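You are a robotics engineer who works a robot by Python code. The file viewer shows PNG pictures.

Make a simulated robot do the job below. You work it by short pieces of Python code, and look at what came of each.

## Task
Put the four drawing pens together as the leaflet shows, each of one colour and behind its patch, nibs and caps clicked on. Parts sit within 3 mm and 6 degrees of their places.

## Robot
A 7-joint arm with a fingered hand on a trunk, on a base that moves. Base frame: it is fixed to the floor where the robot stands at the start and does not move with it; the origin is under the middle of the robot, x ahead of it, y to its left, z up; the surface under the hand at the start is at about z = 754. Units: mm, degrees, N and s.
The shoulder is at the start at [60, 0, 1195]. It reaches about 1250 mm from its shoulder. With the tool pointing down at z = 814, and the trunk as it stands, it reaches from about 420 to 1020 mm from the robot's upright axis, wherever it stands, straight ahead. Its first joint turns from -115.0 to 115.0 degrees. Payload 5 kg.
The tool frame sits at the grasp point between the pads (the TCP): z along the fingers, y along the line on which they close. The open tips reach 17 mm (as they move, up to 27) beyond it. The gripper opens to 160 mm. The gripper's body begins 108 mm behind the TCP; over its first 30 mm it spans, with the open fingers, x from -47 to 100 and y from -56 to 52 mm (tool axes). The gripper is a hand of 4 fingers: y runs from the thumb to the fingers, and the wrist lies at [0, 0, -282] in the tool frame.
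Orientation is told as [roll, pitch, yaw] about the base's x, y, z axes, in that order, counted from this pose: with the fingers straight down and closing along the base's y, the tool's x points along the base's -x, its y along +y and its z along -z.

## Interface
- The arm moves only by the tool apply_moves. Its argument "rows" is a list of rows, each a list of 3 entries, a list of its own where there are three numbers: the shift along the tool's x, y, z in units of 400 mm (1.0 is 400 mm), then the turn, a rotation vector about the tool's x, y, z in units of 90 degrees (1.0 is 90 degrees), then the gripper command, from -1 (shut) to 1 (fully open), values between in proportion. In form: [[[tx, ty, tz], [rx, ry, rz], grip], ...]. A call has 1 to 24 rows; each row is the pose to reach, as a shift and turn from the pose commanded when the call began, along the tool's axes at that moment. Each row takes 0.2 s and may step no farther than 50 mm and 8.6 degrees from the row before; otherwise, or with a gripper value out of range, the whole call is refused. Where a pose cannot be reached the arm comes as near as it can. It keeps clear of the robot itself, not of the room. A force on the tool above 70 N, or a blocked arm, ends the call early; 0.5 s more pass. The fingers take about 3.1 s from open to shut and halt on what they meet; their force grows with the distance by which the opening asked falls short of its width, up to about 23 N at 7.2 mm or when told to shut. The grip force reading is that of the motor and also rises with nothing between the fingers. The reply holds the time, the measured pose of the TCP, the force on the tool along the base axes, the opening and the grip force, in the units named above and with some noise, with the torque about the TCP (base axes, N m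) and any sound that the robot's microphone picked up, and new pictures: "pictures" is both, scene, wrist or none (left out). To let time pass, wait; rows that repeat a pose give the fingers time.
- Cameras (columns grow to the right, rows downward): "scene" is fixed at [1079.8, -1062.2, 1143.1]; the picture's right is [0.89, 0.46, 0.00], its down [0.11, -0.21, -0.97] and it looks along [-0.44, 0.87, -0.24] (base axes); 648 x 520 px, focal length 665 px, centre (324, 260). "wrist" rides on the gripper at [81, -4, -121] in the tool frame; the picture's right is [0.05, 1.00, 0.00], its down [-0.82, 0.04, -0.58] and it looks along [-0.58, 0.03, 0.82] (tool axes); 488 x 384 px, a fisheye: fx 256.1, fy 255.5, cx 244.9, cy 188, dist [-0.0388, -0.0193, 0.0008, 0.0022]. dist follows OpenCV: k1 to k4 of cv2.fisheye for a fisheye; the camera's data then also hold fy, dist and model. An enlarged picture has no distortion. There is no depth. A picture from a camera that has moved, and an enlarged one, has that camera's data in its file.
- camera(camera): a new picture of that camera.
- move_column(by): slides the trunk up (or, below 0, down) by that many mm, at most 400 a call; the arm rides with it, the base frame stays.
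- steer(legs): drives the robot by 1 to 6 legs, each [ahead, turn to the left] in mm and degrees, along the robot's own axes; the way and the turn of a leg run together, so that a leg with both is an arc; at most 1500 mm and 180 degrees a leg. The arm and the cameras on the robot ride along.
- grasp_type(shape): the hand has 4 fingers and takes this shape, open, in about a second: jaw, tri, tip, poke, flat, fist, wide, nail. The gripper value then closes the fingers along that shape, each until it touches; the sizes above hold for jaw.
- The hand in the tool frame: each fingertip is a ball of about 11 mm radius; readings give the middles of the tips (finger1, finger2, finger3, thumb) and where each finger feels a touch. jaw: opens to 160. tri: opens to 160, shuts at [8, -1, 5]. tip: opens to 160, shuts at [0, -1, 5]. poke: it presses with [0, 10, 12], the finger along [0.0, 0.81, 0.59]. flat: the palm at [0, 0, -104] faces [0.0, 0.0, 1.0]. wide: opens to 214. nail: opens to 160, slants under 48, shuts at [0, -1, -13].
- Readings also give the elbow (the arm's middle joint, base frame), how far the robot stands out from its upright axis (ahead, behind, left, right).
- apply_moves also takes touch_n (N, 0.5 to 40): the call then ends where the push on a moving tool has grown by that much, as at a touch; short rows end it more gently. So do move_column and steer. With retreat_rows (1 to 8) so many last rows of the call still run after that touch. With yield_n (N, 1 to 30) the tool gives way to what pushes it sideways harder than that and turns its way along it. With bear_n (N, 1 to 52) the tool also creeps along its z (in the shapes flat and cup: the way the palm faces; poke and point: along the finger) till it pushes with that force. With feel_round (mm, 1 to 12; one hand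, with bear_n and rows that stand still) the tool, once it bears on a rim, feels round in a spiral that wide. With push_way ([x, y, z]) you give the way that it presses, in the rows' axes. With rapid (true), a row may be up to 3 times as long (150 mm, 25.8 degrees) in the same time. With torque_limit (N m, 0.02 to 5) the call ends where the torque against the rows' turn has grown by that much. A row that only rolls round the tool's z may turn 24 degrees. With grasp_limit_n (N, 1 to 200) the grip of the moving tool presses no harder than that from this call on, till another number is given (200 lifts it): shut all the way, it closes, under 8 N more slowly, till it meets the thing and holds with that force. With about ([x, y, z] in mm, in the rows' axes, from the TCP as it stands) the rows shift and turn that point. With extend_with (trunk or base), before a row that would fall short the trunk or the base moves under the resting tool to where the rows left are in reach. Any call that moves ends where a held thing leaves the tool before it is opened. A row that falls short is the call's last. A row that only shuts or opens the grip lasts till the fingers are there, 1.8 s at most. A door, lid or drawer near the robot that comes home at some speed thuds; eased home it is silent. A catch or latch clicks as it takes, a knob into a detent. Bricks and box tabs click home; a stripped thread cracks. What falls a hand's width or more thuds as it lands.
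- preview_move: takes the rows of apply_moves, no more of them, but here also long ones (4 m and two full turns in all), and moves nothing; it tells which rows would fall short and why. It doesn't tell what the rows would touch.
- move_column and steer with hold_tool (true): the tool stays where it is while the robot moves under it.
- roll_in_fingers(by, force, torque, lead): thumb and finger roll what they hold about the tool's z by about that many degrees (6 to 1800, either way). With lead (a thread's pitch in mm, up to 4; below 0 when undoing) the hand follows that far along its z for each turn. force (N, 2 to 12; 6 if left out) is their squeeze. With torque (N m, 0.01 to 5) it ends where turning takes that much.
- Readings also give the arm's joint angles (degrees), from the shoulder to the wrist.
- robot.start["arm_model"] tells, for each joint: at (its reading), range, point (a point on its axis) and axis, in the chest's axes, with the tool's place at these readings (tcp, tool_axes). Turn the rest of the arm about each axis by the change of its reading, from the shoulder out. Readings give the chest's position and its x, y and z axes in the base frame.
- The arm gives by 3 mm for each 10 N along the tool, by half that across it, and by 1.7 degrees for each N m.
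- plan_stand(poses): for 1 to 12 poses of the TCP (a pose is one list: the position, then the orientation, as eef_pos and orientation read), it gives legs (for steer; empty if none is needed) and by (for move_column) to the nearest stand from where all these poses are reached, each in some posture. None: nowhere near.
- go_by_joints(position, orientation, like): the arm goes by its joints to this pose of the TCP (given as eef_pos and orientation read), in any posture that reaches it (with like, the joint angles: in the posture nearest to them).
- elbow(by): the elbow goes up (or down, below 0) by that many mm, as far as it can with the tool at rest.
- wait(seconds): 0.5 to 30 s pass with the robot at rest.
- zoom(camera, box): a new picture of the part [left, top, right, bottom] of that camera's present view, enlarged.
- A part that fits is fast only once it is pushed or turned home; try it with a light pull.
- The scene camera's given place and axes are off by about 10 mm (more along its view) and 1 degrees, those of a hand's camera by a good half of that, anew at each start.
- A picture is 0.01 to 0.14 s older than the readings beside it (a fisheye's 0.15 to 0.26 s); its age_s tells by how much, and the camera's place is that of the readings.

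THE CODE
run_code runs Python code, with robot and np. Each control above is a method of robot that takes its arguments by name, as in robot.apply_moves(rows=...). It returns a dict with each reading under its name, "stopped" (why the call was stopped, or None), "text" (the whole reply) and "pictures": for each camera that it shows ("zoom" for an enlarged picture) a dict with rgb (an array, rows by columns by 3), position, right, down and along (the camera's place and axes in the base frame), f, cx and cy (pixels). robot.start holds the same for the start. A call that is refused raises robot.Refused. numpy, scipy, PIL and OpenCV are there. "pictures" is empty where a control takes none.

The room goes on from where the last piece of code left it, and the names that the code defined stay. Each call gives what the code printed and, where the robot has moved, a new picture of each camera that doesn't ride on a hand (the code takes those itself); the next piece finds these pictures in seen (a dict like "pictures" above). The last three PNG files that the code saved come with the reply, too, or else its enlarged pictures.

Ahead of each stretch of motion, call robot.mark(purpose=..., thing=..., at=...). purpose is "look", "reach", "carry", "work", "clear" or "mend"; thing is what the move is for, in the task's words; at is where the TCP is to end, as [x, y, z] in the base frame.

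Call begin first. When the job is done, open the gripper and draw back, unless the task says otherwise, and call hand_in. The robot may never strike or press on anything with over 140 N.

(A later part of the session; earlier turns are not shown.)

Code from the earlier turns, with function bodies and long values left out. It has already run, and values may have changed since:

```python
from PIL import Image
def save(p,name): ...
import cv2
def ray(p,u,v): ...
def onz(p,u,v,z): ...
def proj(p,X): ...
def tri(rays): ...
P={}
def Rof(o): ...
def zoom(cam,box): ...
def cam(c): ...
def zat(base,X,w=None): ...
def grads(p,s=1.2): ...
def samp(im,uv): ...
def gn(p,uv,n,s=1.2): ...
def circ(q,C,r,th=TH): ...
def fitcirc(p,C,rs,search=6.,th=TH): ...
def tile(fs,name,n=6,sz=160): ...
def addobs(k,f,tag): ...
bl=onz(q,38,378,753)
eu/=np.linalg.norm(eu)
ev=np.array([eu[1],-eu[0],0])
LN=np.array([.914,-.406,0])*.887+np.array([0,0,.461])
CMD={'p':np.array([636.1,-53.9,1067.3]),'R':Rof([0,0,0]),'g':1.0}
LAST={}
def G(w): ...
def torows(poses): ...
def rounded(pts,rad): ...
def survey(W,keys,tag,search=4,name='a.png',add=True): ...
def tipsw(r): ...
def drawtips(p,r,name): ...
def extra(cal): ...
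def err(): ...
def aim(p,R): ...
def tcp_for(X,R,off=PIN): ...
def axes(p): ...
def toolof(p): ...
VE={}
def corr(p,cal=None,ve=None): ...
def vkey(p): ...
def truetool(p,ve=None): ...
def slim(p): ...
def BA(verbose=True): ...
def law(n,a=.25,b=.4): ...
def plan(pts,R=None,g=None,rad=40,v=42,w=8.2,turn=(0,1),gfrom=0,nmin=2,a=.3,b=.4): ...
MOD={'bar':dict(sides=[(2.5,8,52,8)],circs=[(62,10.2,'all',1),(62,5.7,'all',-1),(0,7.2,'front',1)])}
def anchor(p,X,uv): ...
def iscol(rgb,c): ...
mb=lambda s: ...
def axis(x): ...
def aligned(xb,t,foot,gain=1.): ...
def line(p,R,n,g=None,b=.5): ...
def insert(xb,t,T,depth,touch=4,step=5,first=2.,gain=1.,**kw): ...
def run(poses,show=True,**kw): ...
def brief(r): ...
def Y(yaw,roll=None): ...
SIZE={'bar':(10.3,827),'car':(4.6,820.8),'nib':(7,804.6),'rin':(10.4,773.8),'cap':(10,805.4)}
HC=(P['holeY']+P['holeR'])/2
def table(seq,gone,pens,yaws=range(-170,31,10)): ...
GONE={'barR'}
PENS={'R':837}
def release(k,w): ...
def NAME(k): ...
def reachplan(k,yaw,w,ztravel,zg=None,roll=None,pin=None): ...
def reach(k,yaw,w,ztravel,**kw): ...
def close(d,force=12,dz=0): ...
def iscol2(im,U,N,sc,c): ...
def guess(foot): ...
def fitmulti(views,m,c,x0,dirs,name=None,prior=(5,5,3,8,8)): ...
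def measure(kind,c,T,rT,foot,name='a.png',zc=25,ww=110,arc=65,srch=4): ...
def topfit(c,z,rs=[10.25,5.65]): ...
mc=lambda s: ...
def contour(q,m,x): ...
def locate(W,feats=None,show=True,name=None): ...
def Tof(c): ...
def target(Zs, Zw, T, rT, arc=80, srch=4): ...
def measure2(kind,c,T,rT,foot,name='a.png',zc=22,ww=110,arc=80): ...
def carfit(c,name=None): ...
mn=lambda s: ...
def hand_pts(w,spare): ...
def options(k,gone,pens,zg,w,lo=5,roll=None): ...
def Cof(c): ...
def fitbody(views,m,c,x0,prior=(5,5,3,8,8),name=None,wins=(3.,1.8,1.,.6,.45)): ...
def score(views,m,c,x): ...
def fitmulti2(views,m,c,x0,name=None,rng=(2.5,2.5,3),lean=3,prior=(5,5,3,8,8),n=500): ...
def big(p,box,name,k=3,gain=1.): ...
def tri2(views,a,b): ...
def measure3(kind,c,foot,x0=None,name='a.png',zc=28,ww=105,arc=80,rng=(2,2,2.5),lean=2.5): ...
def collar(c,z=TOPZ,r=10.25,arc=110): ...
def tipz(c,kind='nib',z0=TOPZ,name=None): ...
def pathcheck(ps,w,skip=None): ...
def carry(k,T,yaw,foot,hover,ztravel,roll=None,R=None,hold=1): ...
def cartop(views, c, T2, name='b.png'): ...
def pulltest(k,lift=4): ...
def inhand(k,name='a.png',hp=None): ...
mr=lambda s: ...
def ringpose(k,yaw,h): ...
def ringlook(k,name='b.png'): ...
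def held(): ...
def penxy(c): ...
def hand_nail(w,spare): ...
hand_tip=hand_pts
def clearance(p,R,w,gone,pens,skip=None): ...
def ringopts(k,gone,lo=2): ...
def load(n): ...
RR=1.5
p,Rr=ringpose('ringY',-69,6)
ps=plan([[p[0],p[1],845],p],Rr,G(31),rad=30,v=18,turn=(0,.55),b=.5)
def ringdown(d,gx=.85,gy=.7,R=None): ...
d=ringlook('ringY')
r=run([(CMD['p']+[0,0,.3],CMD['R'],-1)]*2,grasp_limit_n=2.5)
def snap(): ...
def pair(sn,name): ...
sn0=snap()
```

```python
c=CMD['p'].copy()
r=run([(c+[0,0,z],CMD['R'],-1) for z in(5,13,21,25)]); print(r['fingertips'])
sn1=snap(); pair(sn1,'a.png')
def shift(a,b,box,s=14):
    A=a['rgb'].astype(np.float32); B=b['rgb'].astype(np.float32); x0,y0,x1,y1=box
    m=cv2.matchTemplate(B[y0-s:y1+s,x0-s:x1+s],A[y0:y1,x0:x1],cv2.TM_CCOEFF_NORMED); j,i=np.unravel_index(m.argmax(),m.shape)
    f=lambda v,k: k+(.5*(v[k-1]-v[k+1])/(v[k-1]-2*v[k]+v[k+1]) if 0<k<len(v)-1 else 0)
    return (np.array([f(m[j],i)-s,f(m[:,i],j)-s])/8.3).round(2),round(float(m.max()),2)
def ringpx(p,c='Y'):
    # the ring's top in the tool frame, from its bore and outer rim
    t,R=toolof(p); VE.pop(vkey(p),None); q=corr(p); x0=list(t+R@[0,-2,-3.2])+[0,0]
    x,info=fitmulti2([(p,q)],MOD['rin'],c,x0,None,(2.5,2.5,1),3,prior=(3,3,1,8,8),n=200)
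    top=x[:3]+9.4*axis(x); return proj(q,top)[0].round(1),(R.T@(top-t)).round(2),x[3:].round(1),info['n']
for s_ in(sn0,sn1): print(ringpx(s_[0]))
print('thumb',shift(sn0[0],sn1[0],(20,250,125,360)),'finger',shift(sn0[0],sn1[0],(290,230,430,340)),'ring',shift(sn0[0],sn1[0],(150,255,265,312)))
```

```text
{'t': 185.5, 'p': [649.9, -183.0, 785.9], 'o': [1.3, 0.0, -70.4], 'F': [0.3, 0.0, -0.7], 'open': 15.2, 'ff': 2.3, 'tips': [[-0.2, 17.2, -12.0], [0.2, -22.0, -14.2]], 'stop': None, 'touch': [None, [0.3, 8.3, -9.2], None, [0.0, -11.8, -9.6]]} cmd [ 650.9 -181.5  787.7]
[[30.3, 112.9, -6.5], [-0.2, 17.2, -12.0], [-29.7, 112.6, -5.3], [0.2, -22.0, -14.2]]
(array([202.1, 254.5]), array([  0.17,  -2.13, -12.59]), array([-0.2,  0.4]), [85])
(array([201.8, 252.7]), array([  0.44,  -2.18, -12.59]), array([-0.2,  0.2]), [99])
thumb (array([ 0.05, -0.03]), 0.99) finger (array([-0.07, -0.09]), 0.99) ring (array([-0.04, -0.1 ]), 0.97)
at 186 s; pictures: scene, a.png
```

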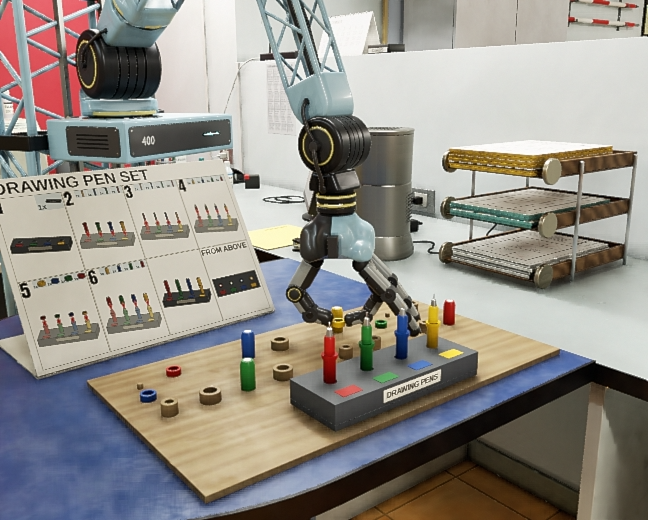

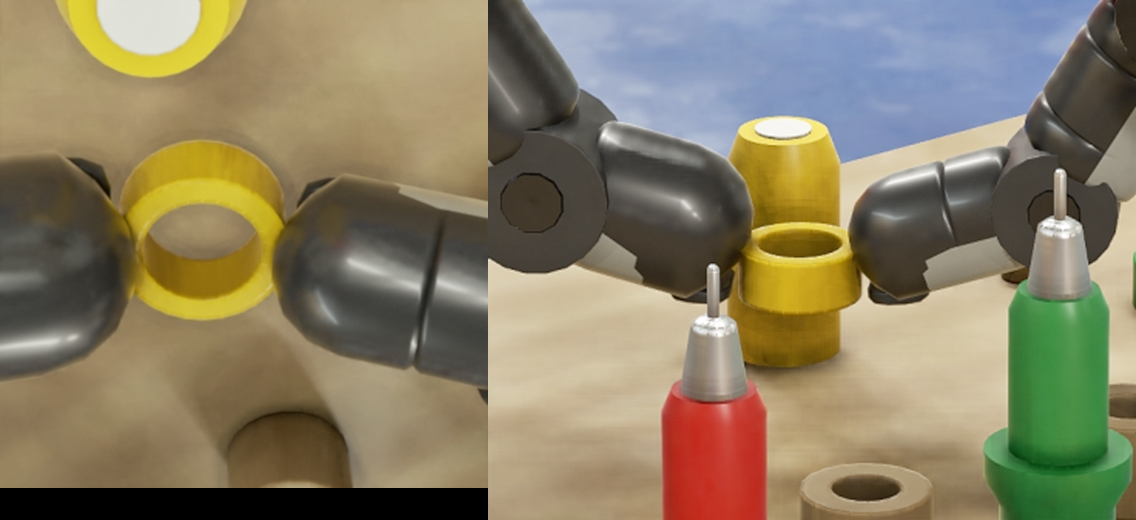

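```python
def ringcarry(k,off,R=None,via=None,v=28,hover=5,turn=(.2,.85)):
    R=CMD['R'] if R is None else R; pen=penxy(k[-1]); tgt=pen+[0,0,40+hover]-R@off; c=CMD['p']
    u=(tgt-c)*[1,1,0]; L=np.linalg.norm(u); u/=L
    pts=via(c,tgt,u) if via else [c+[0,0,835-c[2]],[*(tgt-u*60)[:2],tgt[2]+7],tgt+[0,0,7]-u*6,tgt]
    ps=plan(pts,R,rad=45,v=v,turn=turn,a=.35,b=.5)
    return ps,tgt,pen
off=np.array([.3,-2.15,-3.2])
ps,tgt,pen=ringcarry('ringY',off)
cl=[clearance(q[0],q[1],33,GONE|{'ringY'},PENS,'ringY') for q in ps]; print(len(ps),[(round(float(a[0])),a[1]) for a in cl]); print(np.array([q[0] for q in ps]).round())
assert min(a[0] for a in cl[1:])>3
robot.mark(purpose='carry',thing='yellow ring',at=list(map(float,tgt-[0,0,45])))
r=run(ps)
sn2=snap(); pair(sn2,'a.png')
print(ringpx(sn2[0])); print('thumb',shift(sn1[0],sn2[0],(20,250,125,360)),'finger',shift(sn1[0],sn2[0],(290,230,430,340)),'ring',shift(sn1[0],sn2[0],(150,255,265,312)))
```

```text
13 [(13, 'capY'), (17, 'capY'), (32, 'capY'), (39, 'penY'), (25, 'penY'), (16, 'penY'), (26, 'penY'), (20, 'penY'), (13, 'penY'), (11, 'penY'), (10, 'penY'), (6, 'penY'), (6, 'penY')]
[[ 651. -182.  793.]
 [ 651. -182.  806.]
 [ 655. -183.  827.]
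 [ 674. -188.  844.]
 [ 697. -196.  857.]
 [ 722. -203.  868.]
 [ 747. -211.  878.]
 [ 771. -218.  884.]
 [ 792. -224.  886.]
 [ 807. -229.  885.]
 [ 815. -231.  882.]
 [ 817. -232.  879.]
 [ 818. -232.  879.]]
{'t': 188.4, 'p': [815.1, -234.5, 877.0], 'o': [1.3, 0.1, -70.4], 'F': [-0.5, -0.2, -0.1], 'open': 15.2, 'ff': 2.7, 'tips': [[-0.2, 17.2, -12.0], [0.2, -22.0, -14.2]], 'stop': None, 'touch': [None, [-0.2, 7.5, -9.1], None, [0.8, -12.2, -9.5]]} cmd [ 817.6 -231.9  878.6]
(array([202.1, 252.6]), array([  0.48,  -2.15, -12.64]), array([-0.5,  0.1]), [95])
thumb (array([-0.61,  0.13]), 0.93) finger (array([-0.08, -0.12]), 0.96) ring (array([-0.05, -0.13]), 0.96)
at 188 s; pictures: scene, a.png
```

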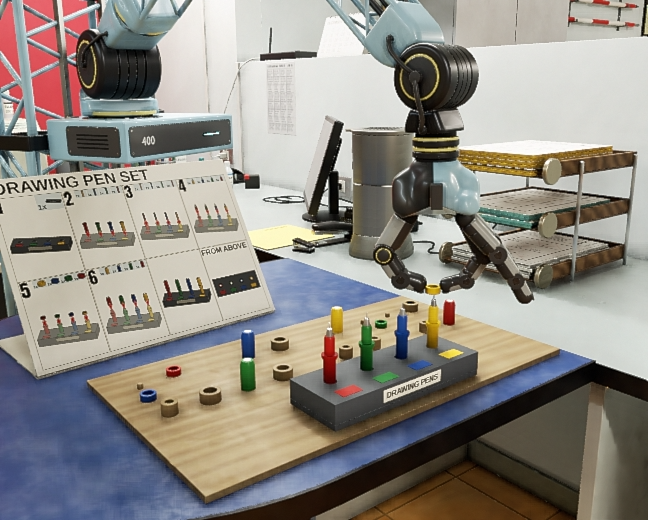

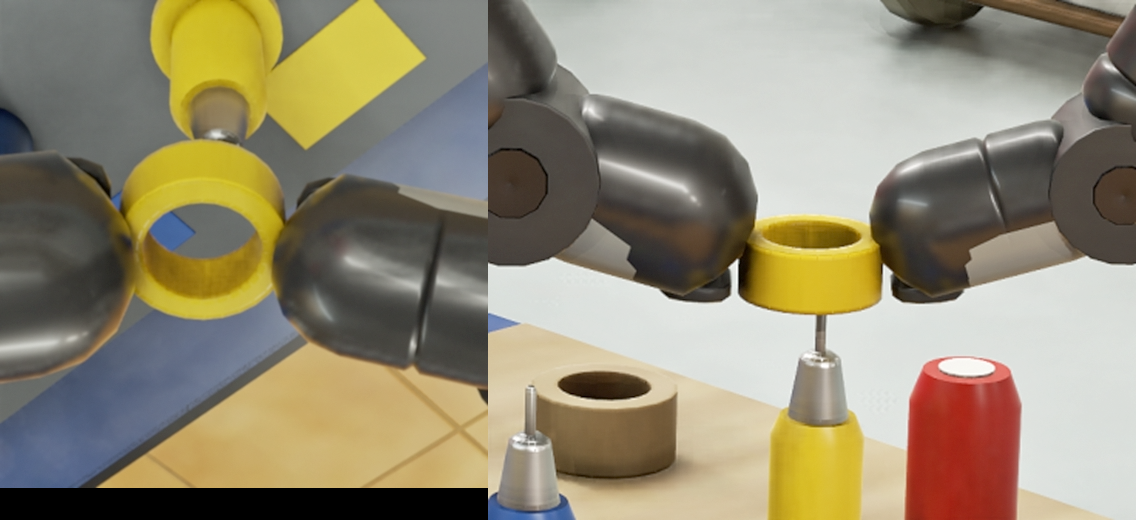

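```python
xb,t,T2,views=measure3('rin','Y',0,zc=36,ww=120,rng=(2,2,2),lean=2)
```

```text
located by ['capG'] err [-0.01  0.01  0.01  0.01 -0.26  0.31] sd [0.76 0.99 0.87] worst 0.01
 collar: scene [0.32 0.49 0.  ] [10.2] 0.92 wrist [-0.46  1.13  0.  ] [10.21] 0.97
 foot-collar [-0.58 -4.74 42.44] lean [-0.55  0.28] len 9.6 ray gaps 0.3 0.28 [76] [98] in tool [-0.73 -2.15 -1.59] tool-cmd [-1.  -3.8 -0.9]
at 188 s; pictures: s.png, w.png, a.png
```

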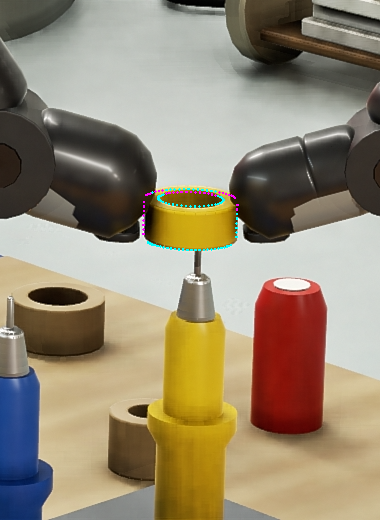

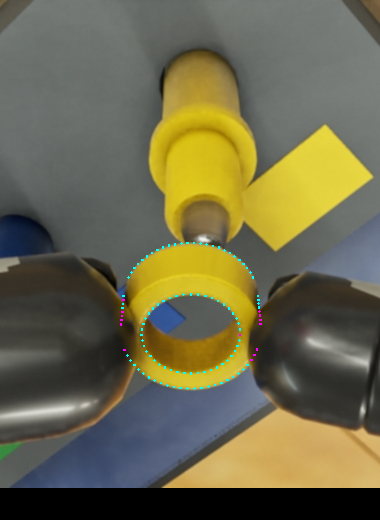

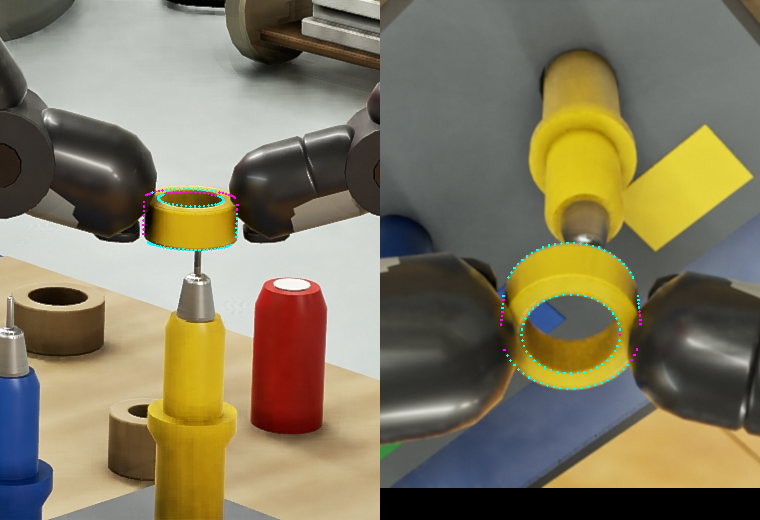

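```python
c=CMD['p'].copy(); dl=np.array([.7,3.5,0])
r=run([(c+dl*.6-[0,0,2],CMD['R'],-1),(c+dl-[0,0,8],CMD['R'],-1),(c+dl-[0,0,13.5],CMD['R'],-1),(c+dl-[0,0,15],CMD['R'],-1)])
MOD['rin']=dict(sides=[(1,10.42,8.4,10.42,8)],circs=[(9.4,10.2,'back',1),(9.4,7.3,'all',-1),(0,10.42,'front',1)],ch=(.4,.4))
def ringoff(c,name='a.png',zc=28):
    T=Tof(c); W=cam('wrist'); S=cam('scene'); locate(W); Zs=zat(S,T+[0,0,zc],108); Zw=zat(W,T+[0,0,zc-4],120)
    az=np.arctan2(*(Zw['position']-T)[1::-1]); fh=fitcirc(Zw,T,[10.25],3,th=az+np.radians(np.linspace(-100,100,60)))
    az=np.arctan2(*(Zs['position']-T)[1::-1]); fs=fitcirc(Zs,T,[10.25],1.5,th=az+np.radians(np.linspace(-125,125,60)))
    T2=np.array(T); o,dd=ray(corr(Zs),*fs['uv']); n=np.cross(dd,[0,0,1]); n/=np.linalg.norm(n); T2=T2+n*((o-T2)@n)
    qs=anchor(Zs,T2,fs['uv']); qw=anchor(Zw,T2,fh['uv']); t,R=truetool(W); t=t+qw['position']-corr(Zw)['position']; views=[(Zs,qs),(Zw,qw)]
    x0=list(t+R@held())+[0,0]
    ms=dict(sides=[(.8,10.42,4,10.42,6)],circs=[(0,10.42,'front',1)],ch=(.4,.4)); ms['circs']+= [(9.4,7.3,'front',-1)]
    xs,i1=fitmulti2(views[:1],ms,c,x0,'s.png',(2,2,2.5),1,prior=(1.5,1.5,1.5,2,2),n=300); xw,i2=fitmulti2(views[1:],MOD['rin'],c,x0,'w.png',(2,2,2),2,prior=(1.5,1.5,1.5,3,3),n=300)
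    o=Image.new('RGB',(760,520)); o.paste(Image.open('s.png'),(0,0)); o.paste(Image.open('w.png'),(380,0)); o.save(name)
    X,e=tri2(views,proj(qs,xs[:3])[0],proj(qw,xw[:3])[0])
    print(' collar',(fs['C']-T).round(1),(fh['C']-T).round(1),round(fs['frac'],2),round(fh['frac'],2),'| ring foot-collar',(X-T2).round(2),'gap',e,'lean',xs[3:].round(1),xw[3:].round(1),i1['n'],i2['n'],'in tool',(R.T@(X-t)).round(2),'tool-cmd',(t-CMD['p']).round(1))
    return X-T2,T2
o,T2=ringoff('Y')
```

```text
{'t': 189.6, 'p': [817.5, -230.4, 862.8], 'o': [1.3, 0.1, -70.4], 'F': [0.2, 0.4, 0.2], 'open': 15.2, 'ff': 2.3, 'tips': [[-0.2, 17.2, -12.0], [0.2, -22.0, -14.2]], 'stop': None, 'touch': [None, [-0.4, 8.0, -9.2], None, [0.2, -12.3, -10.6]]} cmd [ 818.3 -228.4  863.6]
 located by ['capG'] err [-0.03  0.04 -0.01 -0.97 -0.26  1.62] sd [0.91 1.15 1.06] worst 0.02
 collar [0.2 0.6 0. ] [-0.7  1.4  0. ] 0.93 0.97 | ring foot-collar [ 0.51 -0.95 29.15] gap 1.01 lean [-3.4 -2.8] [-1.1  1. ] [57] [100] in tool [-0.71 -1.78 -2.05] tool-cmd [-1.  -3.6  0.3]
at 190 s; pictures: scene, s.png, w.png, a.png
```

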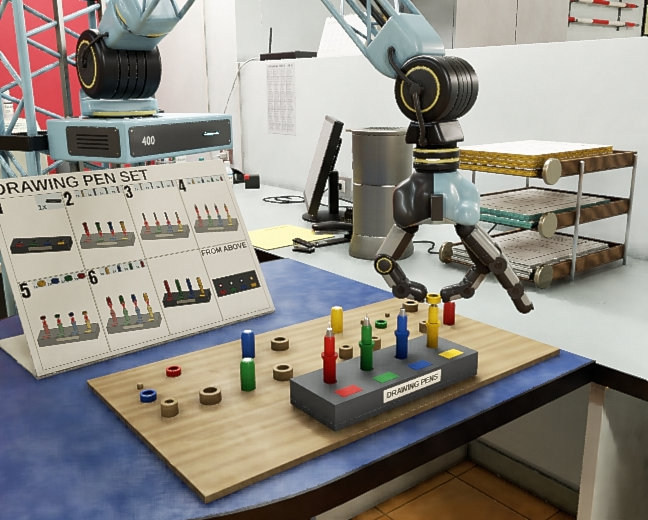

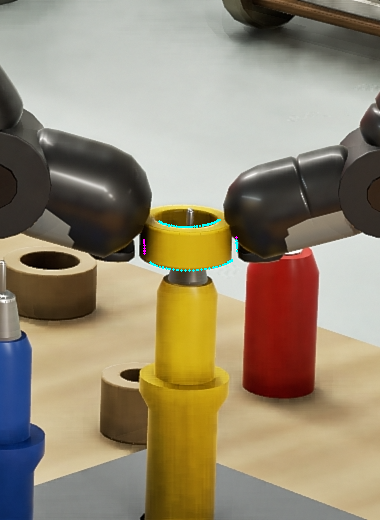

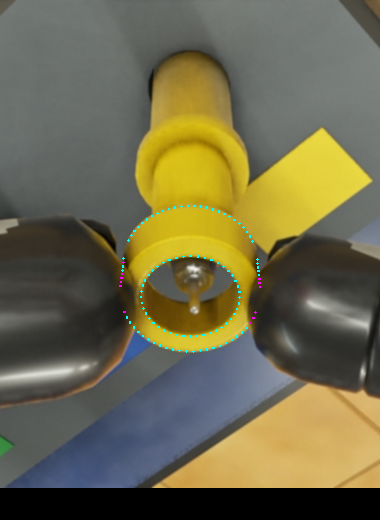

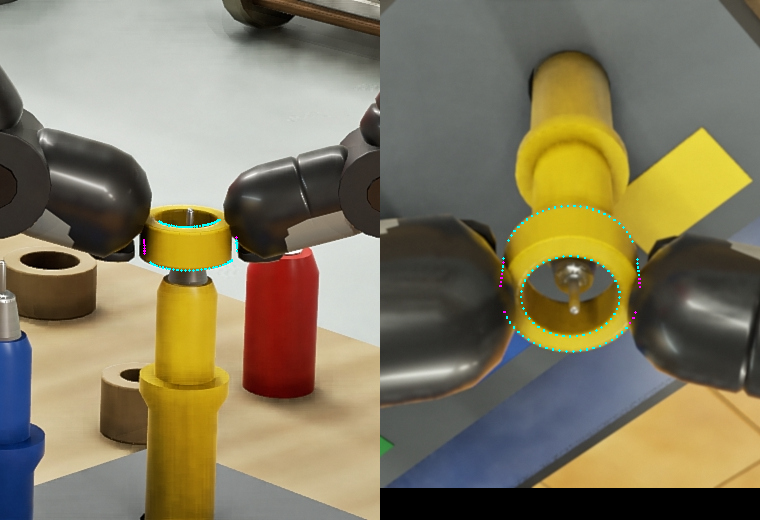

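```python
def ringslide(dt,h):
    p=CMD['p']+CMD['R']@np.array([dt[0],dt[1],0]); p[2]=CMD['p'][2]; n=int(np.ceil((h+2)/4.5))
    ps=[(p-[0,0,1.5],CMD['R'],-1)]+[(p-[0,0,1.5+(h+.5)*(i+1)/n],CMD['R'],-1) for i in range(n)]
    z0=LAST['eef_pos'][2]; r=run(ps,touch_n=2); print(' went down',round(z0-r['eef_pos'][2],1),'of',h); return z0-r['eef_pos'][2]
dn=ringslide([-1.1,.5],29.5)
sn=snap(); pair(sn,'a.png')
```

```text
{'t': 192.2, 'p': [817.5, -229.5, 833.8], 'o': [1.3, 0.0, -70.4], 'F': [-1.1, -0.4, 1.2], 'open': 15.3, 'ff': 2.2, 'tips': [[-0.2, 17.2, -12.0], [0.2, -22.0, -14.2]], 'stop': "stopped in row 8: the force on the tool changed by as much as was asked; the commanded pose now lies on the row's line, as far along as the tool got", 'touch': [None, [0.0, 8.0, -9.6], None, [0.4, -12.1, -9.3]]} cmd [ 819.2 -229.3  833.8]
 went down 29.0 of 29.5
at 192 s; pictures: scene, a.png
```

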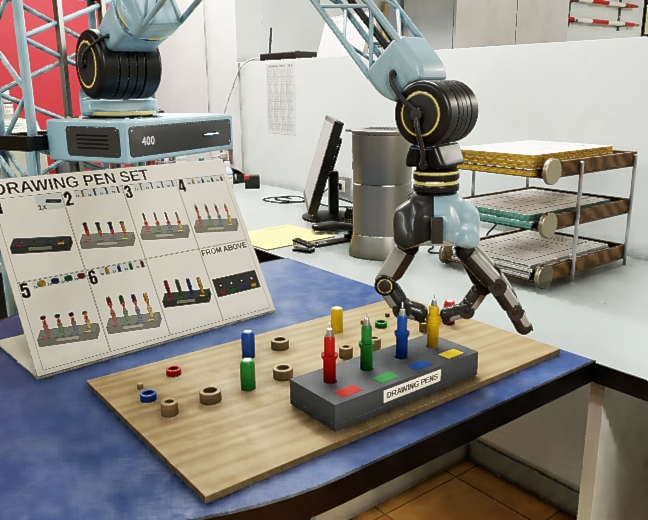

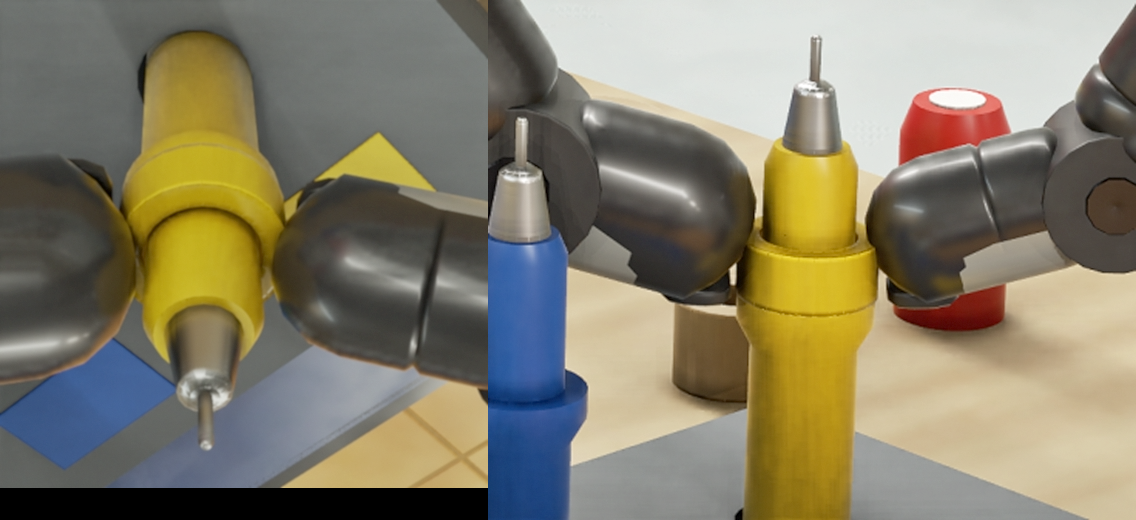

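```python
release('ringY',31); GONE.add('ringY')
def clearance(p,R,w,gone,pens,skip=None,all_=False):
    if LAST['shape']=='nail' and not globals().get('ASTIP'): H=np.concatenate([hand_nail(w,(125.4,-15.)),hand_nail(w-8,(118,-9.5)),hand_nail(w-14,(112,-6.))])
    else: H=np.concatenate([hand_tip(w,(125.4,-15.)),hand_tip(max(w-14,4),(107.7,-2.8))])
    X=H[:,:3]@R.T+p; r=H[:,3]; best=[]
    def cyl(c,R,top): return (np.hypot(np.maximum(np.hypot(X[:,0]-c[0],X[:,1]-c[1])-R,0),np.maximum(X[:,2]-top,0))-r).min()
    for k,c in P.items():
        if k[:3] in SIZE and k!=skip:
            if k not in gone: best.append((cyl(c,*SIZE[k[:3]]),k))
            elif k[:3] in('nib','cap'): best.append((cyl(c,4.2 if k[:3]=='nib' else 7,772.5),k+' peg'))
            if k[:3] in('bar','car'): best.append((cyl(c,14,779) if k[:3]=='bar' else cyl(c,10.5,781),k+' socket'))
    for c,top in pens.items():
        if 'hole'+c!=skip: best.append((min(cyl(P['hole'+c],10.3,847),cyl(P['hole'+c],7 if top<880 else 10.3,top)),'pen'+c))
    u=(X-HC)@eu; v=(X-HC)@ev
    if not (skip or '').startswith('hole'): best.append(((np.linalg.norm([np.maximum(abs(u)-127,0),np.maximum(abs(v-8)-44,0),np.maximum(X[:,2]-801,0)],axis=0)-r).min(),'stand'))
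    best.append((((X-bl-[-3,0,0])@LN-r).min(),'leaflet'))
    return [(round(float(a),1),b) for a,b in sorted(best)[:4]] if all_ else min(best)
for k,ys in(('ringG',(-136,-133,-130,-127,-10,-7,29,32)),('ringR',(-174,-171,-117,-114,-111,-84,-36,-33,-30,12,28)),('ringB',(-78,-75,-72,-52,-21,-18,-15))):
    for y in ys: print(k,y,clearance(*ringpose(k,y,0),33,GONE,PENS,k,True))
print('ringR after B'); [print(y,clearance(*ringpose('ringR',y,0),33,GONE|{'ringB'},PENS,'ringR',True)) for y in(-2,2,6,10,14,18,22)]
```

```text
{'t': 193.7, 'p': [817.7, -229.8, 832.6], 'o': [1.3, 0.0, -70.4], 'F': [-0.2, -0.1, 0.5], 'open': 31.3, 'ff': 0.0, 'tips': [[-0.5, 26.4, -11.1], [-0.4, -29.6, -13.7]], 'stop': None, 'mean force': [0.08, -0.24, 0.71]} cmd [ 819.2 -229.3  833.8]
ringG -136 [(2.0, 'stand'), (3.3, 'nibR peg'), (3.6, 'carB socket'), (7.0, 'nibG peg')]
ringG -133 [(2.3, 'nibR peg'), (5.7, 'nibG peg'), (7.1, 'stand'), (7.2, 'carB socket')]
ringG -130 [(1.8, 'nibR peg'), (4.3, 'nibG peg'), (11.3, 'carB socket'), (12.4, 'stand')]
ringG -127 [(1.6, 'nibR peg'), (3.0, 'nibG peg'), (9.3, 'stand'), (15.6, 'carB socket')]
ringG -10 [(1.3, 'barR socket'), (3.9, 'nibY peg'), (18.8, 'nibG peg'), (20.8, 'capY')]
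ringG -7 [(1.9, 'nibY peg'), (2.6, 'barR socket'), (19.7, 'nibG peg'), (20.4, 'carB socket')]
ringG 29 [(2.6, 'nibY peg'), (7.7, 'nibR peg'), (13.0, 'barR socket'), (13.9, 'carB socket')]
ringG 32 [(4.7, 'nibY peg'), (5.3, 'nibR peg'), (13.4, 'nibG peg'), (15.6, 'carB socket')]
ringR -174 [(3.7, 'nibB peg'), (8.7, 'carG socket'), (11.3, 'ringB'), (46.9, 'capB')]
ringR -171 [(3.1, 'carG socket'), (5.8, 'nibB peg'), (10.6, 'ringB'), (44.3, 'barB socket')]
ringR -117 [(-1.5, 'carG socket'), (-0.7, 'barB socket'), (8.4, 'capG'), (33.7, 'ringB')]
ringR -114 [(3.2, 'capG'), (4.1, 'carG socket'), (4.5, 'barB socket'), (37.0, 'ringB')]
ringR -111 [(-2.5, 'capG'), (-0.6, 'barB socket'), (9.6, 'carG socket'), (40.4, 'ringB')]
ringR -84 [(0.3, 'barY socket'), (1.4, 'barB socket'), (4.0, 'capG'), (36.1, 'nibB peg')]
ringR -36 [(-2.3, 'capB'), (5.3, 'nibB peg'), (19.1, 'barG socket'), (24.4, 'barY socket')]
ringR -33 [(2.8, 'nibB peg'), (3.7, 'capB'), (22.6, 'barG socket'), (30.8, 'barY socket')]
ringR -30 [(0.4, 'nibB peg'), (4.3, 'capB'), (27.1, 'barG socket'), (30.9, 'ringB')]
ringR 12 [(2.5, 'ringB'), (4.8, 'nibB peg'), (23.9, 'leaflet'), (25.6, 'capB')]
ringR 28 [(5.5, 'ringB'), (6.6, 'leaflet'), (17.4, 'nibB peg'), (32.5, 'carG socket')]
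ringB -78 [(3.4, 'barB socket'), (5.6, 'carG socket'), (8.9, 'capG'), (9.9, 'nibB peg')]
ringB -75 [(3.0, 'capG'), (4.7, 'barB socket'), (8.0, 'carG socket'), (11.3, 'nibB peg')]
ringB -72 [(-2.6, 'capG'), (6.6, 'barB socket'), (10.2, 'carG socket'), (12.7, 'nibB peg')]
ringB -52 [(2.7, 'capG'), (3.0, 'barB socket'), (20.1, 'nibB peg'), (23.3, 'carG socket')]
ringB -21 [(7.5, 'capG'), (22.3, 'ringR'), (23.9, 'nibB peg'), (24.2, 'barB socket')]
ringB -18 [(13.5, 'capG'), (19.4, 'ringR'), (22.9, 'nibB peg'), (27.6, 'barB socket')]
ringB -15 [(16.8, 'ringR'), (19.0, 'capG'), (22.0, 'nibB peg'), (31.2, 'barB socket')]
ringR after B
-2 [(-5.5, 'nibB peg'), (2.9, 'capB'), (29.1, 'barG socket'), (44.4, 'leaflet')]
2 [(-3.0, 'nibB peg'), (9.6, 'capB'), (36.4, 'barG socket'), (38.2, 'leaflet')]
6 [(-0.1, 'nibB peg'), (16.1, 'capB'), (32.2, 'leaflet'), (44.4, 'barG socket')]
10 [(3.1, 'nibB peg'), (22.7, 'capB'), (26.5, 'leaflet'), (44.0, 'carG socket')]
14 [(6.5, 'nibB peg'), (21.3, 'leaflet'), (28.5, 'capB'), (40.7, 'carG socket')]
18 [(9.7, 'nibB peg'), (16.5, 'leaflet'), (34.4, 'capB'), (37.8, 'carG socket')]
22 [(12.2, 'leaflet'), (12.9, 'nibB peg'), (35.3, 'carG socket'), (40.4, 'capB')]
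at 194 s; pictures: scene
```

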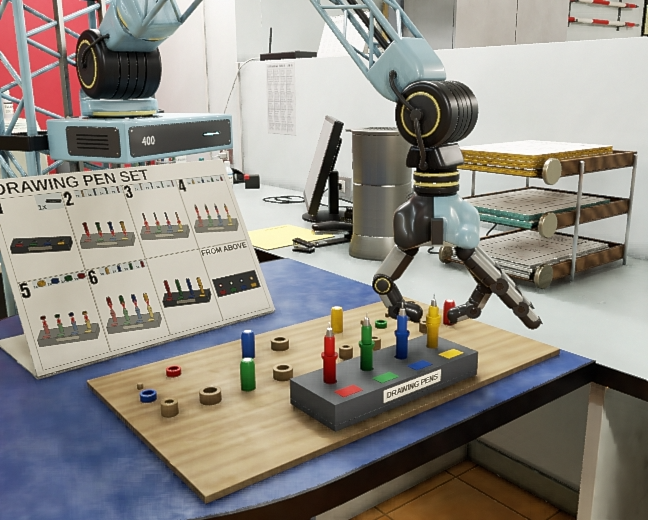

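```python
def ringreach(k,yaw,zt=895):
    p,Rr=ringpose(k,yaw,6.5); c=CMD['p']; L1=zt-c[2]; L2=np.linalg.norm((p-c)[:2]); L3=zt-p[2]; L=L1+L2+L3
    ps=plan([[c[0],c[1],zt],[p[0],p[1],zt],p],Rr,G(31),rad=30,v=36,turn=(.8*L1/L,1-.6*L3/L),a=.3,b=.5)
    cl=[]
    for q in ps:
        pens={a:z for a,z in PENS.items() if np.linalg.norm(q[0][:2]-P['hole'+a][:2])>6}; cl.append(clearance(q[0],q[1],33,GONE,pens,k))
    print(len(ps),[(round(float(a[0])),a[1]) for a in cl if a[0]<12])
    return ps,p,min(a[0] for a in cl)
ps,p,m=ringreach('ringG',-131.5); assert m>3
robot.mark(purpose='reach',thing='green ring',at=list(map(float,p-[0,0,6.5])))
r=run(ps)
d=ringlook('ringG'); save(cam('wrist'),'a.png')
```

```text
18 [(10, 'stand'), (10, 'stand'), (8, 'nibG peg'), (7, 'nibR peg'), (6, 'nibR peg')]
{'t': 197.5, 'p': [685.2, -102.7, 766.7], 'o': [1.3, -0.1, -131.4], 'F': [-0.4, 0.3, -0.7], 'open': 31.3, 'ff': 0.1, 'tips': [[-0.5, 26.4, -11.1], [-0.4, -29.6, -13.7]], 'stop': None} cmd [ 686.  -102.7  767.2]
 located by ['capY', 'ringG'] err [-0.01  0.02  0.01  0.27  0.93  0.76] sd [0.33 0.38 0.43] worst 0.06
 ring seen [-0.04 -0.07  0.  ] [10.44  7.26] 0.93 middle in tool frame [ 1.82 -1.37 -3.17] gap centre -0.6 nails over board 5.2 tool-cmd [-1.  -1.7 -1.3]
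at 197 s; pictures: scene, b.png, a.png
```

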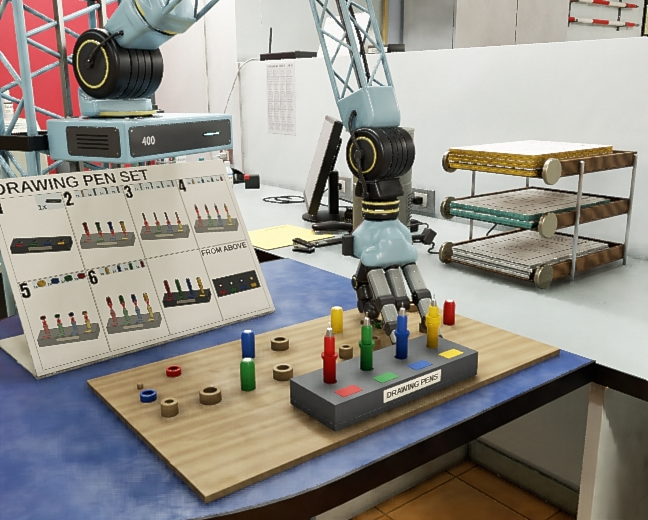

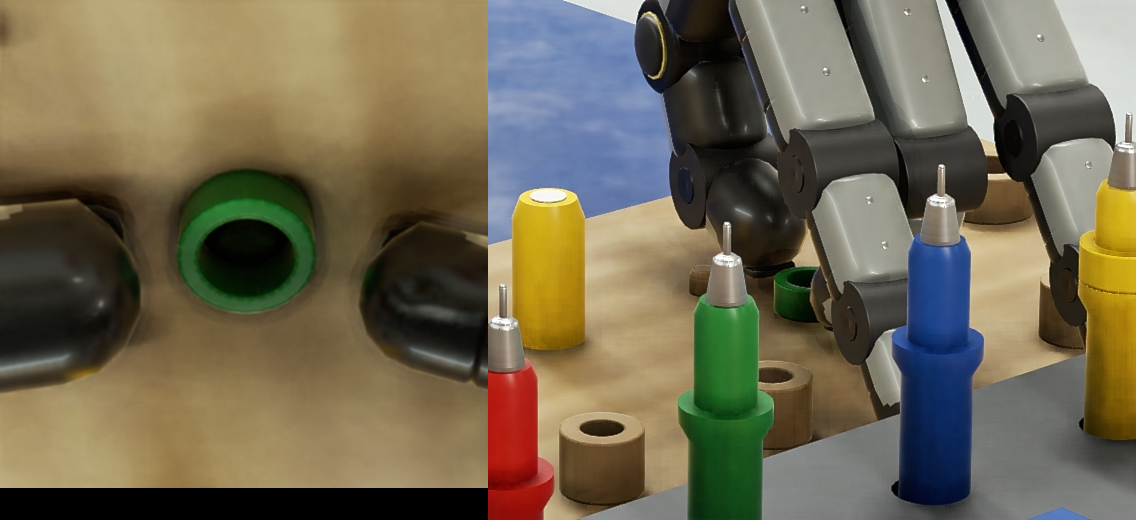

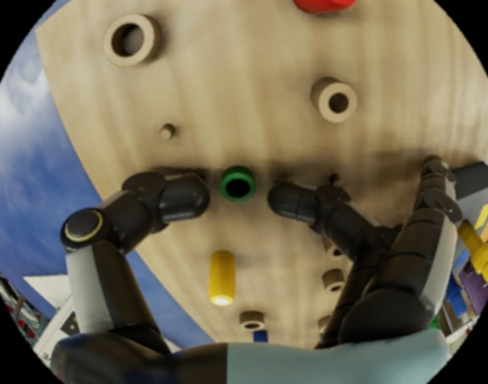

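```python
r=ringdown(d,gx=.6,gy=.6); print(r['fingertips'])
d=ringlook('ringG')
```

```text
{'t': 198.9, 'p': [685.2, -102.4, 763.2], 'o': [1.3, -0.1, -131.4], 'F': [-0.2, 0.0, 1.8], 'open': 31.4, 'ff': 0.1, 'tips': [[-0.1, 26.1, -11.8], [0.3, -27.8, -14.1]], 'stop': "stopped in row 5: the force on the tool changed by as much as was asked; the commanded pose now lies on the row's line, as far along as the tool got", 'touch': [None, None, None, [-0.2, -29.2, -2.6]]} cmd [ 686.4 -101.5  763.2]
[[30.5, 123.8, -14.6], [-0.1, 26.1, -11.8], [-29.9, 124.5, -14.0], [0.3, -27.8, -14.1]]
 located by ['capY', 'ringG'] err [ 0.01 -0.01 -0.   -0.02 -0.45 -0.54] sd [0.33 0.37 0.4 ] worst 0.03
 ring seen [-0.02  0.06  0.  ] [10.43  7.24] 0.92 middle in tool frame [ 0.39 -0.92 -8.12] gap centre 0.2 nails over board 0.3 tool-cmd [-0.7 -1.4 -2.2]
at 199 s; pictures: scene, b.png
```

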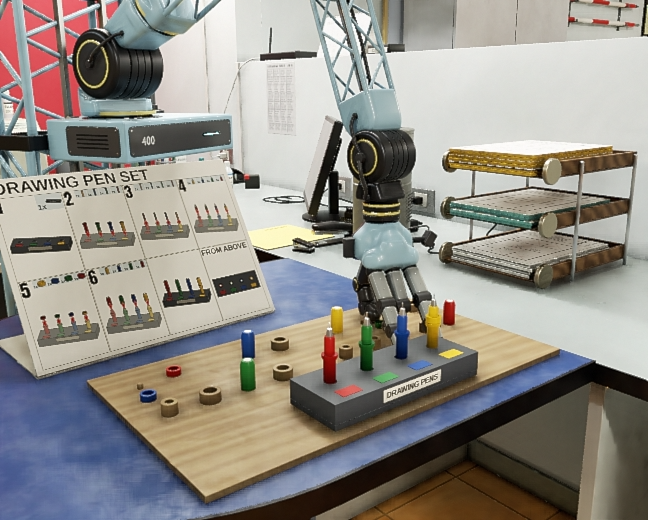

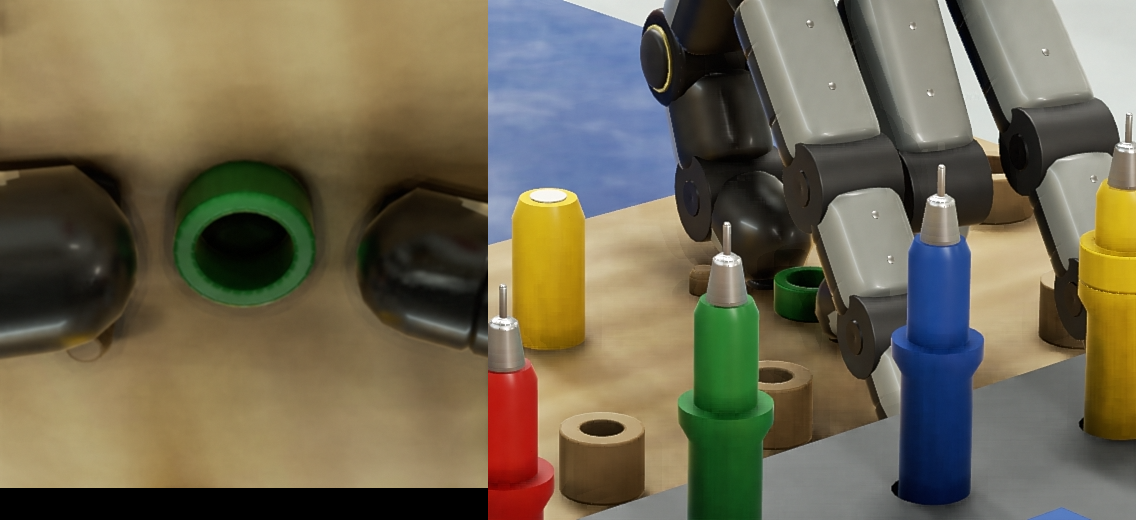

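```python
r=run([(CMD['p']+[0,0,.3],CMD['R'],-1)]*2,grasp_limit_n=2.5); print(r['fingertips'])
sn0=snap(); pair(sn0,'a.png'); rp=ringpx(sn0[0],'G'); print(rp)
off=np.array([rp[1][0],rp[1][1],-3.2])
via=lambda c,tgt,u:[[c[0],c[1],tgt[2]+12],[*(tgt-u*8)[:2],tgt[2]+12],tgt]
ps,tgt,pen=ringcarry('ringG',off,R=Y(-85,RR),via=via,v=28,turn=(.25,.92),hover=4)
cl=[clearance(q[0],q[1],33,GONE|{'ringG'},PENS,'ringG') for q in ps]; print(len(ps),[(round(float(a[0])),a[1]) for a in cl]); print(np.array([q[0] for q in ps]).round()[:6])
```

```text
{'t': 200.4, 'p': [686.7, -104.7, 761.9], 'o': [1.4, -0.1, -131.4], 'F': [-0.5, 0.4, 0.7], 'open': 14.9, 'ff': 2.3, 'tips': [[-0.1, 16.3, -12.4], [0.4, -22.1, -14.2]], 'stop': None, 'touch': [None, [0.0, 8.3, -9.8], [-30.3, 116.7, 2.5], [-0.4, -12.2, -9.0]]} cmd [ 686.4 -101.5  763.5]
[[29.9, 116.1, -8.3], [-0.1, 16.3, -12.4], [-29.7, 116.1, -8.0], [0.4, -22.1, -14.2]]
(array([200.7, 251.7]), array([  0.59,  -2.32, -12.61]), array([-0.1, -0.5]), [79])
22 [(6, 'nibR peg'), (11, 'stand'), (12, 'stand'), (20, 'stand'), (36, 'stand'), (42, 'penY'), (36, 'penY'), (27, 'penY'), (17, 'penY'), (15, 'penY'), (21, 'penY'), (21, 'penY'), (25, 'penB'), (18, 'penB'), (17, 'penB'), (21, 'penB'), (17, 'penG'), (14, 'penG'), (10, 'penG'), (7, 'penG'), (6, 'penG'), (6, 'penG')]
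[[ 686. -102.  766.]
 [ 686. -102.  774.]
 [ 686. -102.  787.]
 [ 686. -102.  805.]
 [ 686. -102.  826.]
 [ 686. -102.  850.]]
at 200 s; pictures: scene, a.png
```

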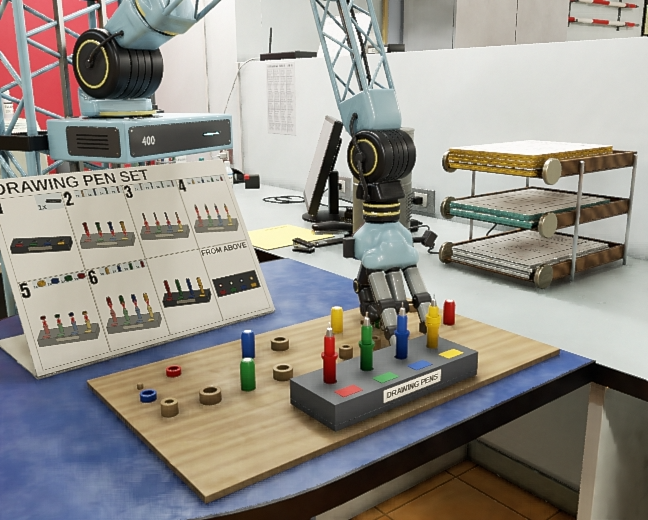

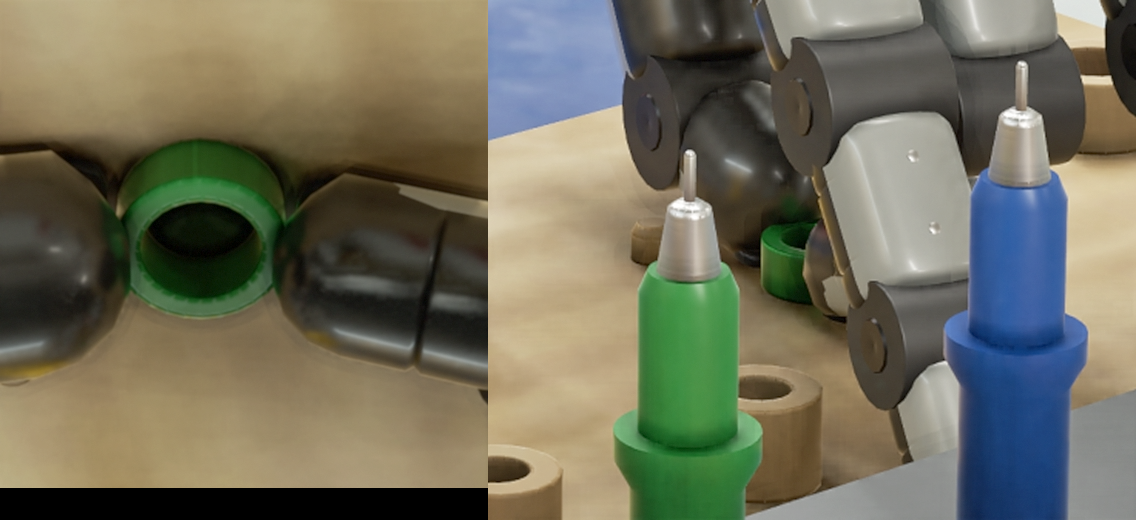

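```python
robot.mark(purpose='carry',thing='green ring',at=list(map(float,tgt-[0,0,44])))
r=run(ps); assert not r['stopped']
PENM=dict(metal=1,sides=[(24.5,4.05,29,3.4,6),(1,6.85,19,6.85,18),(20.3,6.55,22.6,5.65,4),(-3.6,10.25,-.5,10.25,4),(-30,7.93,-12,7.93,14)],circs=[(0,10.25,'front',1),(-4.2,10.25,'front',1),(23.1,4.25,'front',-1),(23.1,5.5,'front',1)])
def penviews(c,zc,h=20,m=None,ww=120):
    T=Tof(c); m=m or PENM; W=cam('wrist'); S=cam('scene'); locate(W); Zs=zat(S,T+[0,0,zc],108); Zw=zat(W,T+[0,0,zc-6],ww); X=T+[0,0,h]
    xs,i1=fitmulti2([(Zs,corr(Zs))],m,c,[*T,0,0],'s.png',(1.2,1.2,.3),1,prior=(1,1,.3,1,1),n=150)
    xw,i2=fitmulti2([(Zw,corr(Zw))],m,c,[*T,0,0],'w.png',(2.5,2.5,.3),1,prior=(2,2,.3,1,1),n=300)
    o=Image.new('RGB',(760,520)); o.paste(Image.open('s.png'),(0,0)); o.paste(Image.open('w.png'),(380,0)); o.save('c.png')
    us=proj(corr(Zs),xs[:3]+h*axis(xs))[0]; uw=proj(corr(Zw),xw[:3]+h*axis(xw))[0]
    o,dd=ray(corr(Zs),*us); n=np.cross(dd,[0,0,1]); n/=np.linalg.norm(n); X=X+n*((o-X)@n)
    qs=anchor(Zs,X,us); qw=anchor(Zw,X,uw); t,R=truetool(W); t=t+qw['position']-corr(Zw)['position']
    print(' pen: scene',(xs[:3]-T).round(1),xs[3:].round(1),i1['n'],'wrist',(xw[:3]-T).round(1),xw[3:].round(1),i2['n'])
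    return [(Zs,qs),(Zw,qw)],X-[0,0,h],t,R
def ringoff(c,name='a.png',zc=30):
    views,T2,t,R=penviews(c,zc); qs,qw=views[0][1],views[1][1]; x0=list(t+R@off)+[0,0]
    ms=dict(sides=[(.8,10.42,5,10.42,8)],circs=[(0,10.42,'front',1),(9.4,7.3,'all',-1)],ch=(.4,.4))
    xs,i1=fitmulti2(views[:1],ms,c,x0,'s.png',(1.5,1.5,2),1,prior=(1.5,1.5,1.5,1,1),n=300); xw,i2=fitmulti2(views[1:],MOD['rin'],c,x0,'w.png',(1.5,1.5,1),2,prior=(1.5,1.5,1.5,3,3),n=300)
    o=Image.new('RGB',(760,520)); o.paste(Image.open('s.png'),(0,0)); o.paste(Image.open('w.png'),(380,0)); o.save(name); Image.open('c.png').save('c.png')
    X,e=tri2(views,proj(qs,xs[:3]+4*axis(xs))[0],proj(qw,xw[:3]+4*axis(xw))[0]); X=X-[0,0,4]
    print(' ring foot-collar',(X-T2).round(2),'gap',e,'lean',xs[3:].round(1),xw[3:].round(1),i1['n'],i2['n'],'in tool',(R.T@(X-t)).round(2),'tool-cmd',(t-CMD['p']).round(1))
    return X-T2
o=ringoff('G',zc=34)
```

```text
{'t': 205.0, 'p': [766.7, -345.3, 876.6], 'o': [1.6, -0.3, -85.0], 'F': [-0.2, -0.6, -0.2], 'open': 14.9, 'ff': 2.6, 'tips': [[-0.1, 16.3, -12.4], [0.4, -22.1, -14.2]], 'stop': None, 'touch': [None, [-0.2, 8.2, -9.2], None, [0.7, -12.1, -7.9]]} cmd [ 766.3 -342.2  877.6]
 located by ['ringR', 'capB', 'capG'] err [ 0.01 -0.03  0.01 -0.06  0.18  0.09] sd [0.35 0.37 0.52] worst 0.04
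 pen: scene [-0.8 -0.1  0.1] [ 0.1 -0.3] [144] wrist [-0.9  0.   1.4] [-0.2  0.7] [177]
 ring foot-collar [-0.65 -3.16 41.88] gap 0.57 lean [-1.9  0.6] [-2.3  1.6] [70] [96] in tool [ 0.07 -2.11 -1.51] tool-cmd [-1.  -2.7 -0.4]
at 205 s; pictures: scene, w.png, a.png, c.png
```

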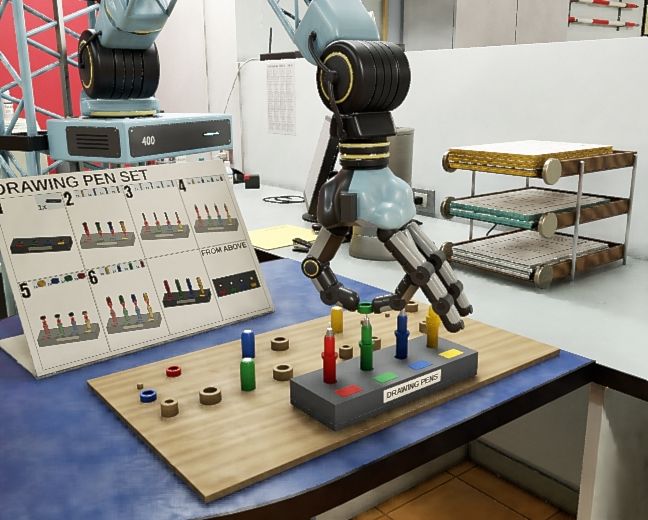

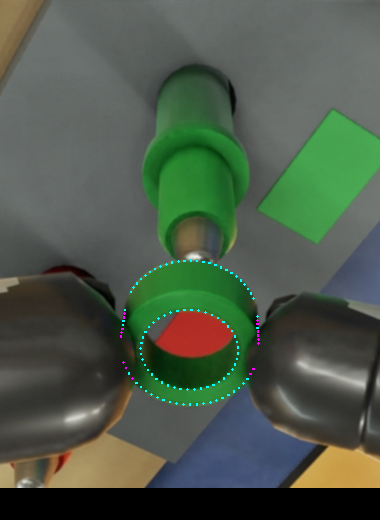

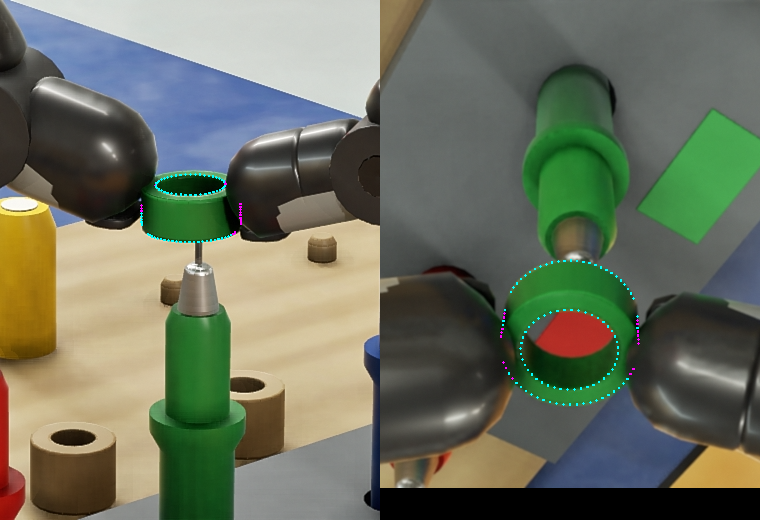

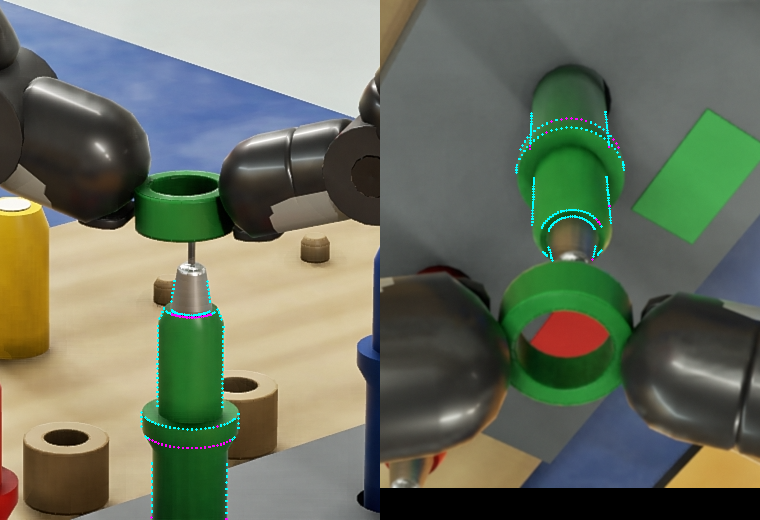

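```python
def ringlower(o,g=.8):
    c=CMD['p'].copy(); dl=-np.array([o[0],o[1],0])*g; h=o[2]-28
    return run([(c+dl*a-[0,0,h*b],CMD['R'],-1) for a,b in((.6,.15),(1,.55),(1,.9),(1,1))])
r=ringlower(o)
def needle(c,name='a.png'):
    o=ringoff(c,name,zc=28); return o
o=ringoff('G',zc=28)
```

```text
{'t': 206.1, 'p': [766.5, -340.2, 863.4], 'o': [1.6, -0.3, -85.0], 'F': [0.4, -0.1, -0.7], 'open': 14.9, 'ff': 2.3, 'tips': [[-0.1, 16.3, -12.4], [0.4, -22.1, -14.2]], 'stop': None, 'touch': [None, [0.2, 7.8, -8.6], None, [-0.5, -12.2, -8.9]]} cmd [ 766.8 -339.7  863.7]
 located by ['ringR', 'capB', 'capG'] err [ 0.    0.02  0.02  0.1  -0.54  0.39] sd [0.35 0.36 0.5 ] worst 0.02
 pen: scene [-1.4  1.3 -0.2] [ 1.3 -3.1] [143] wrist [-0.9 -0.3  0.3] [ 0.2 -2.1] [140]
 ring foot-collar [-0.36  1.91 27.41] gap 0.2 lean [-2.2  1. ] [-1.5 -0.2] [71] [93] in tool [ 0.96 -2.61 -2.69] tool-cmd [-0.6 -1.  -2.2]
at 206 s; pictures: scene, w.png, a.png, c.png
```

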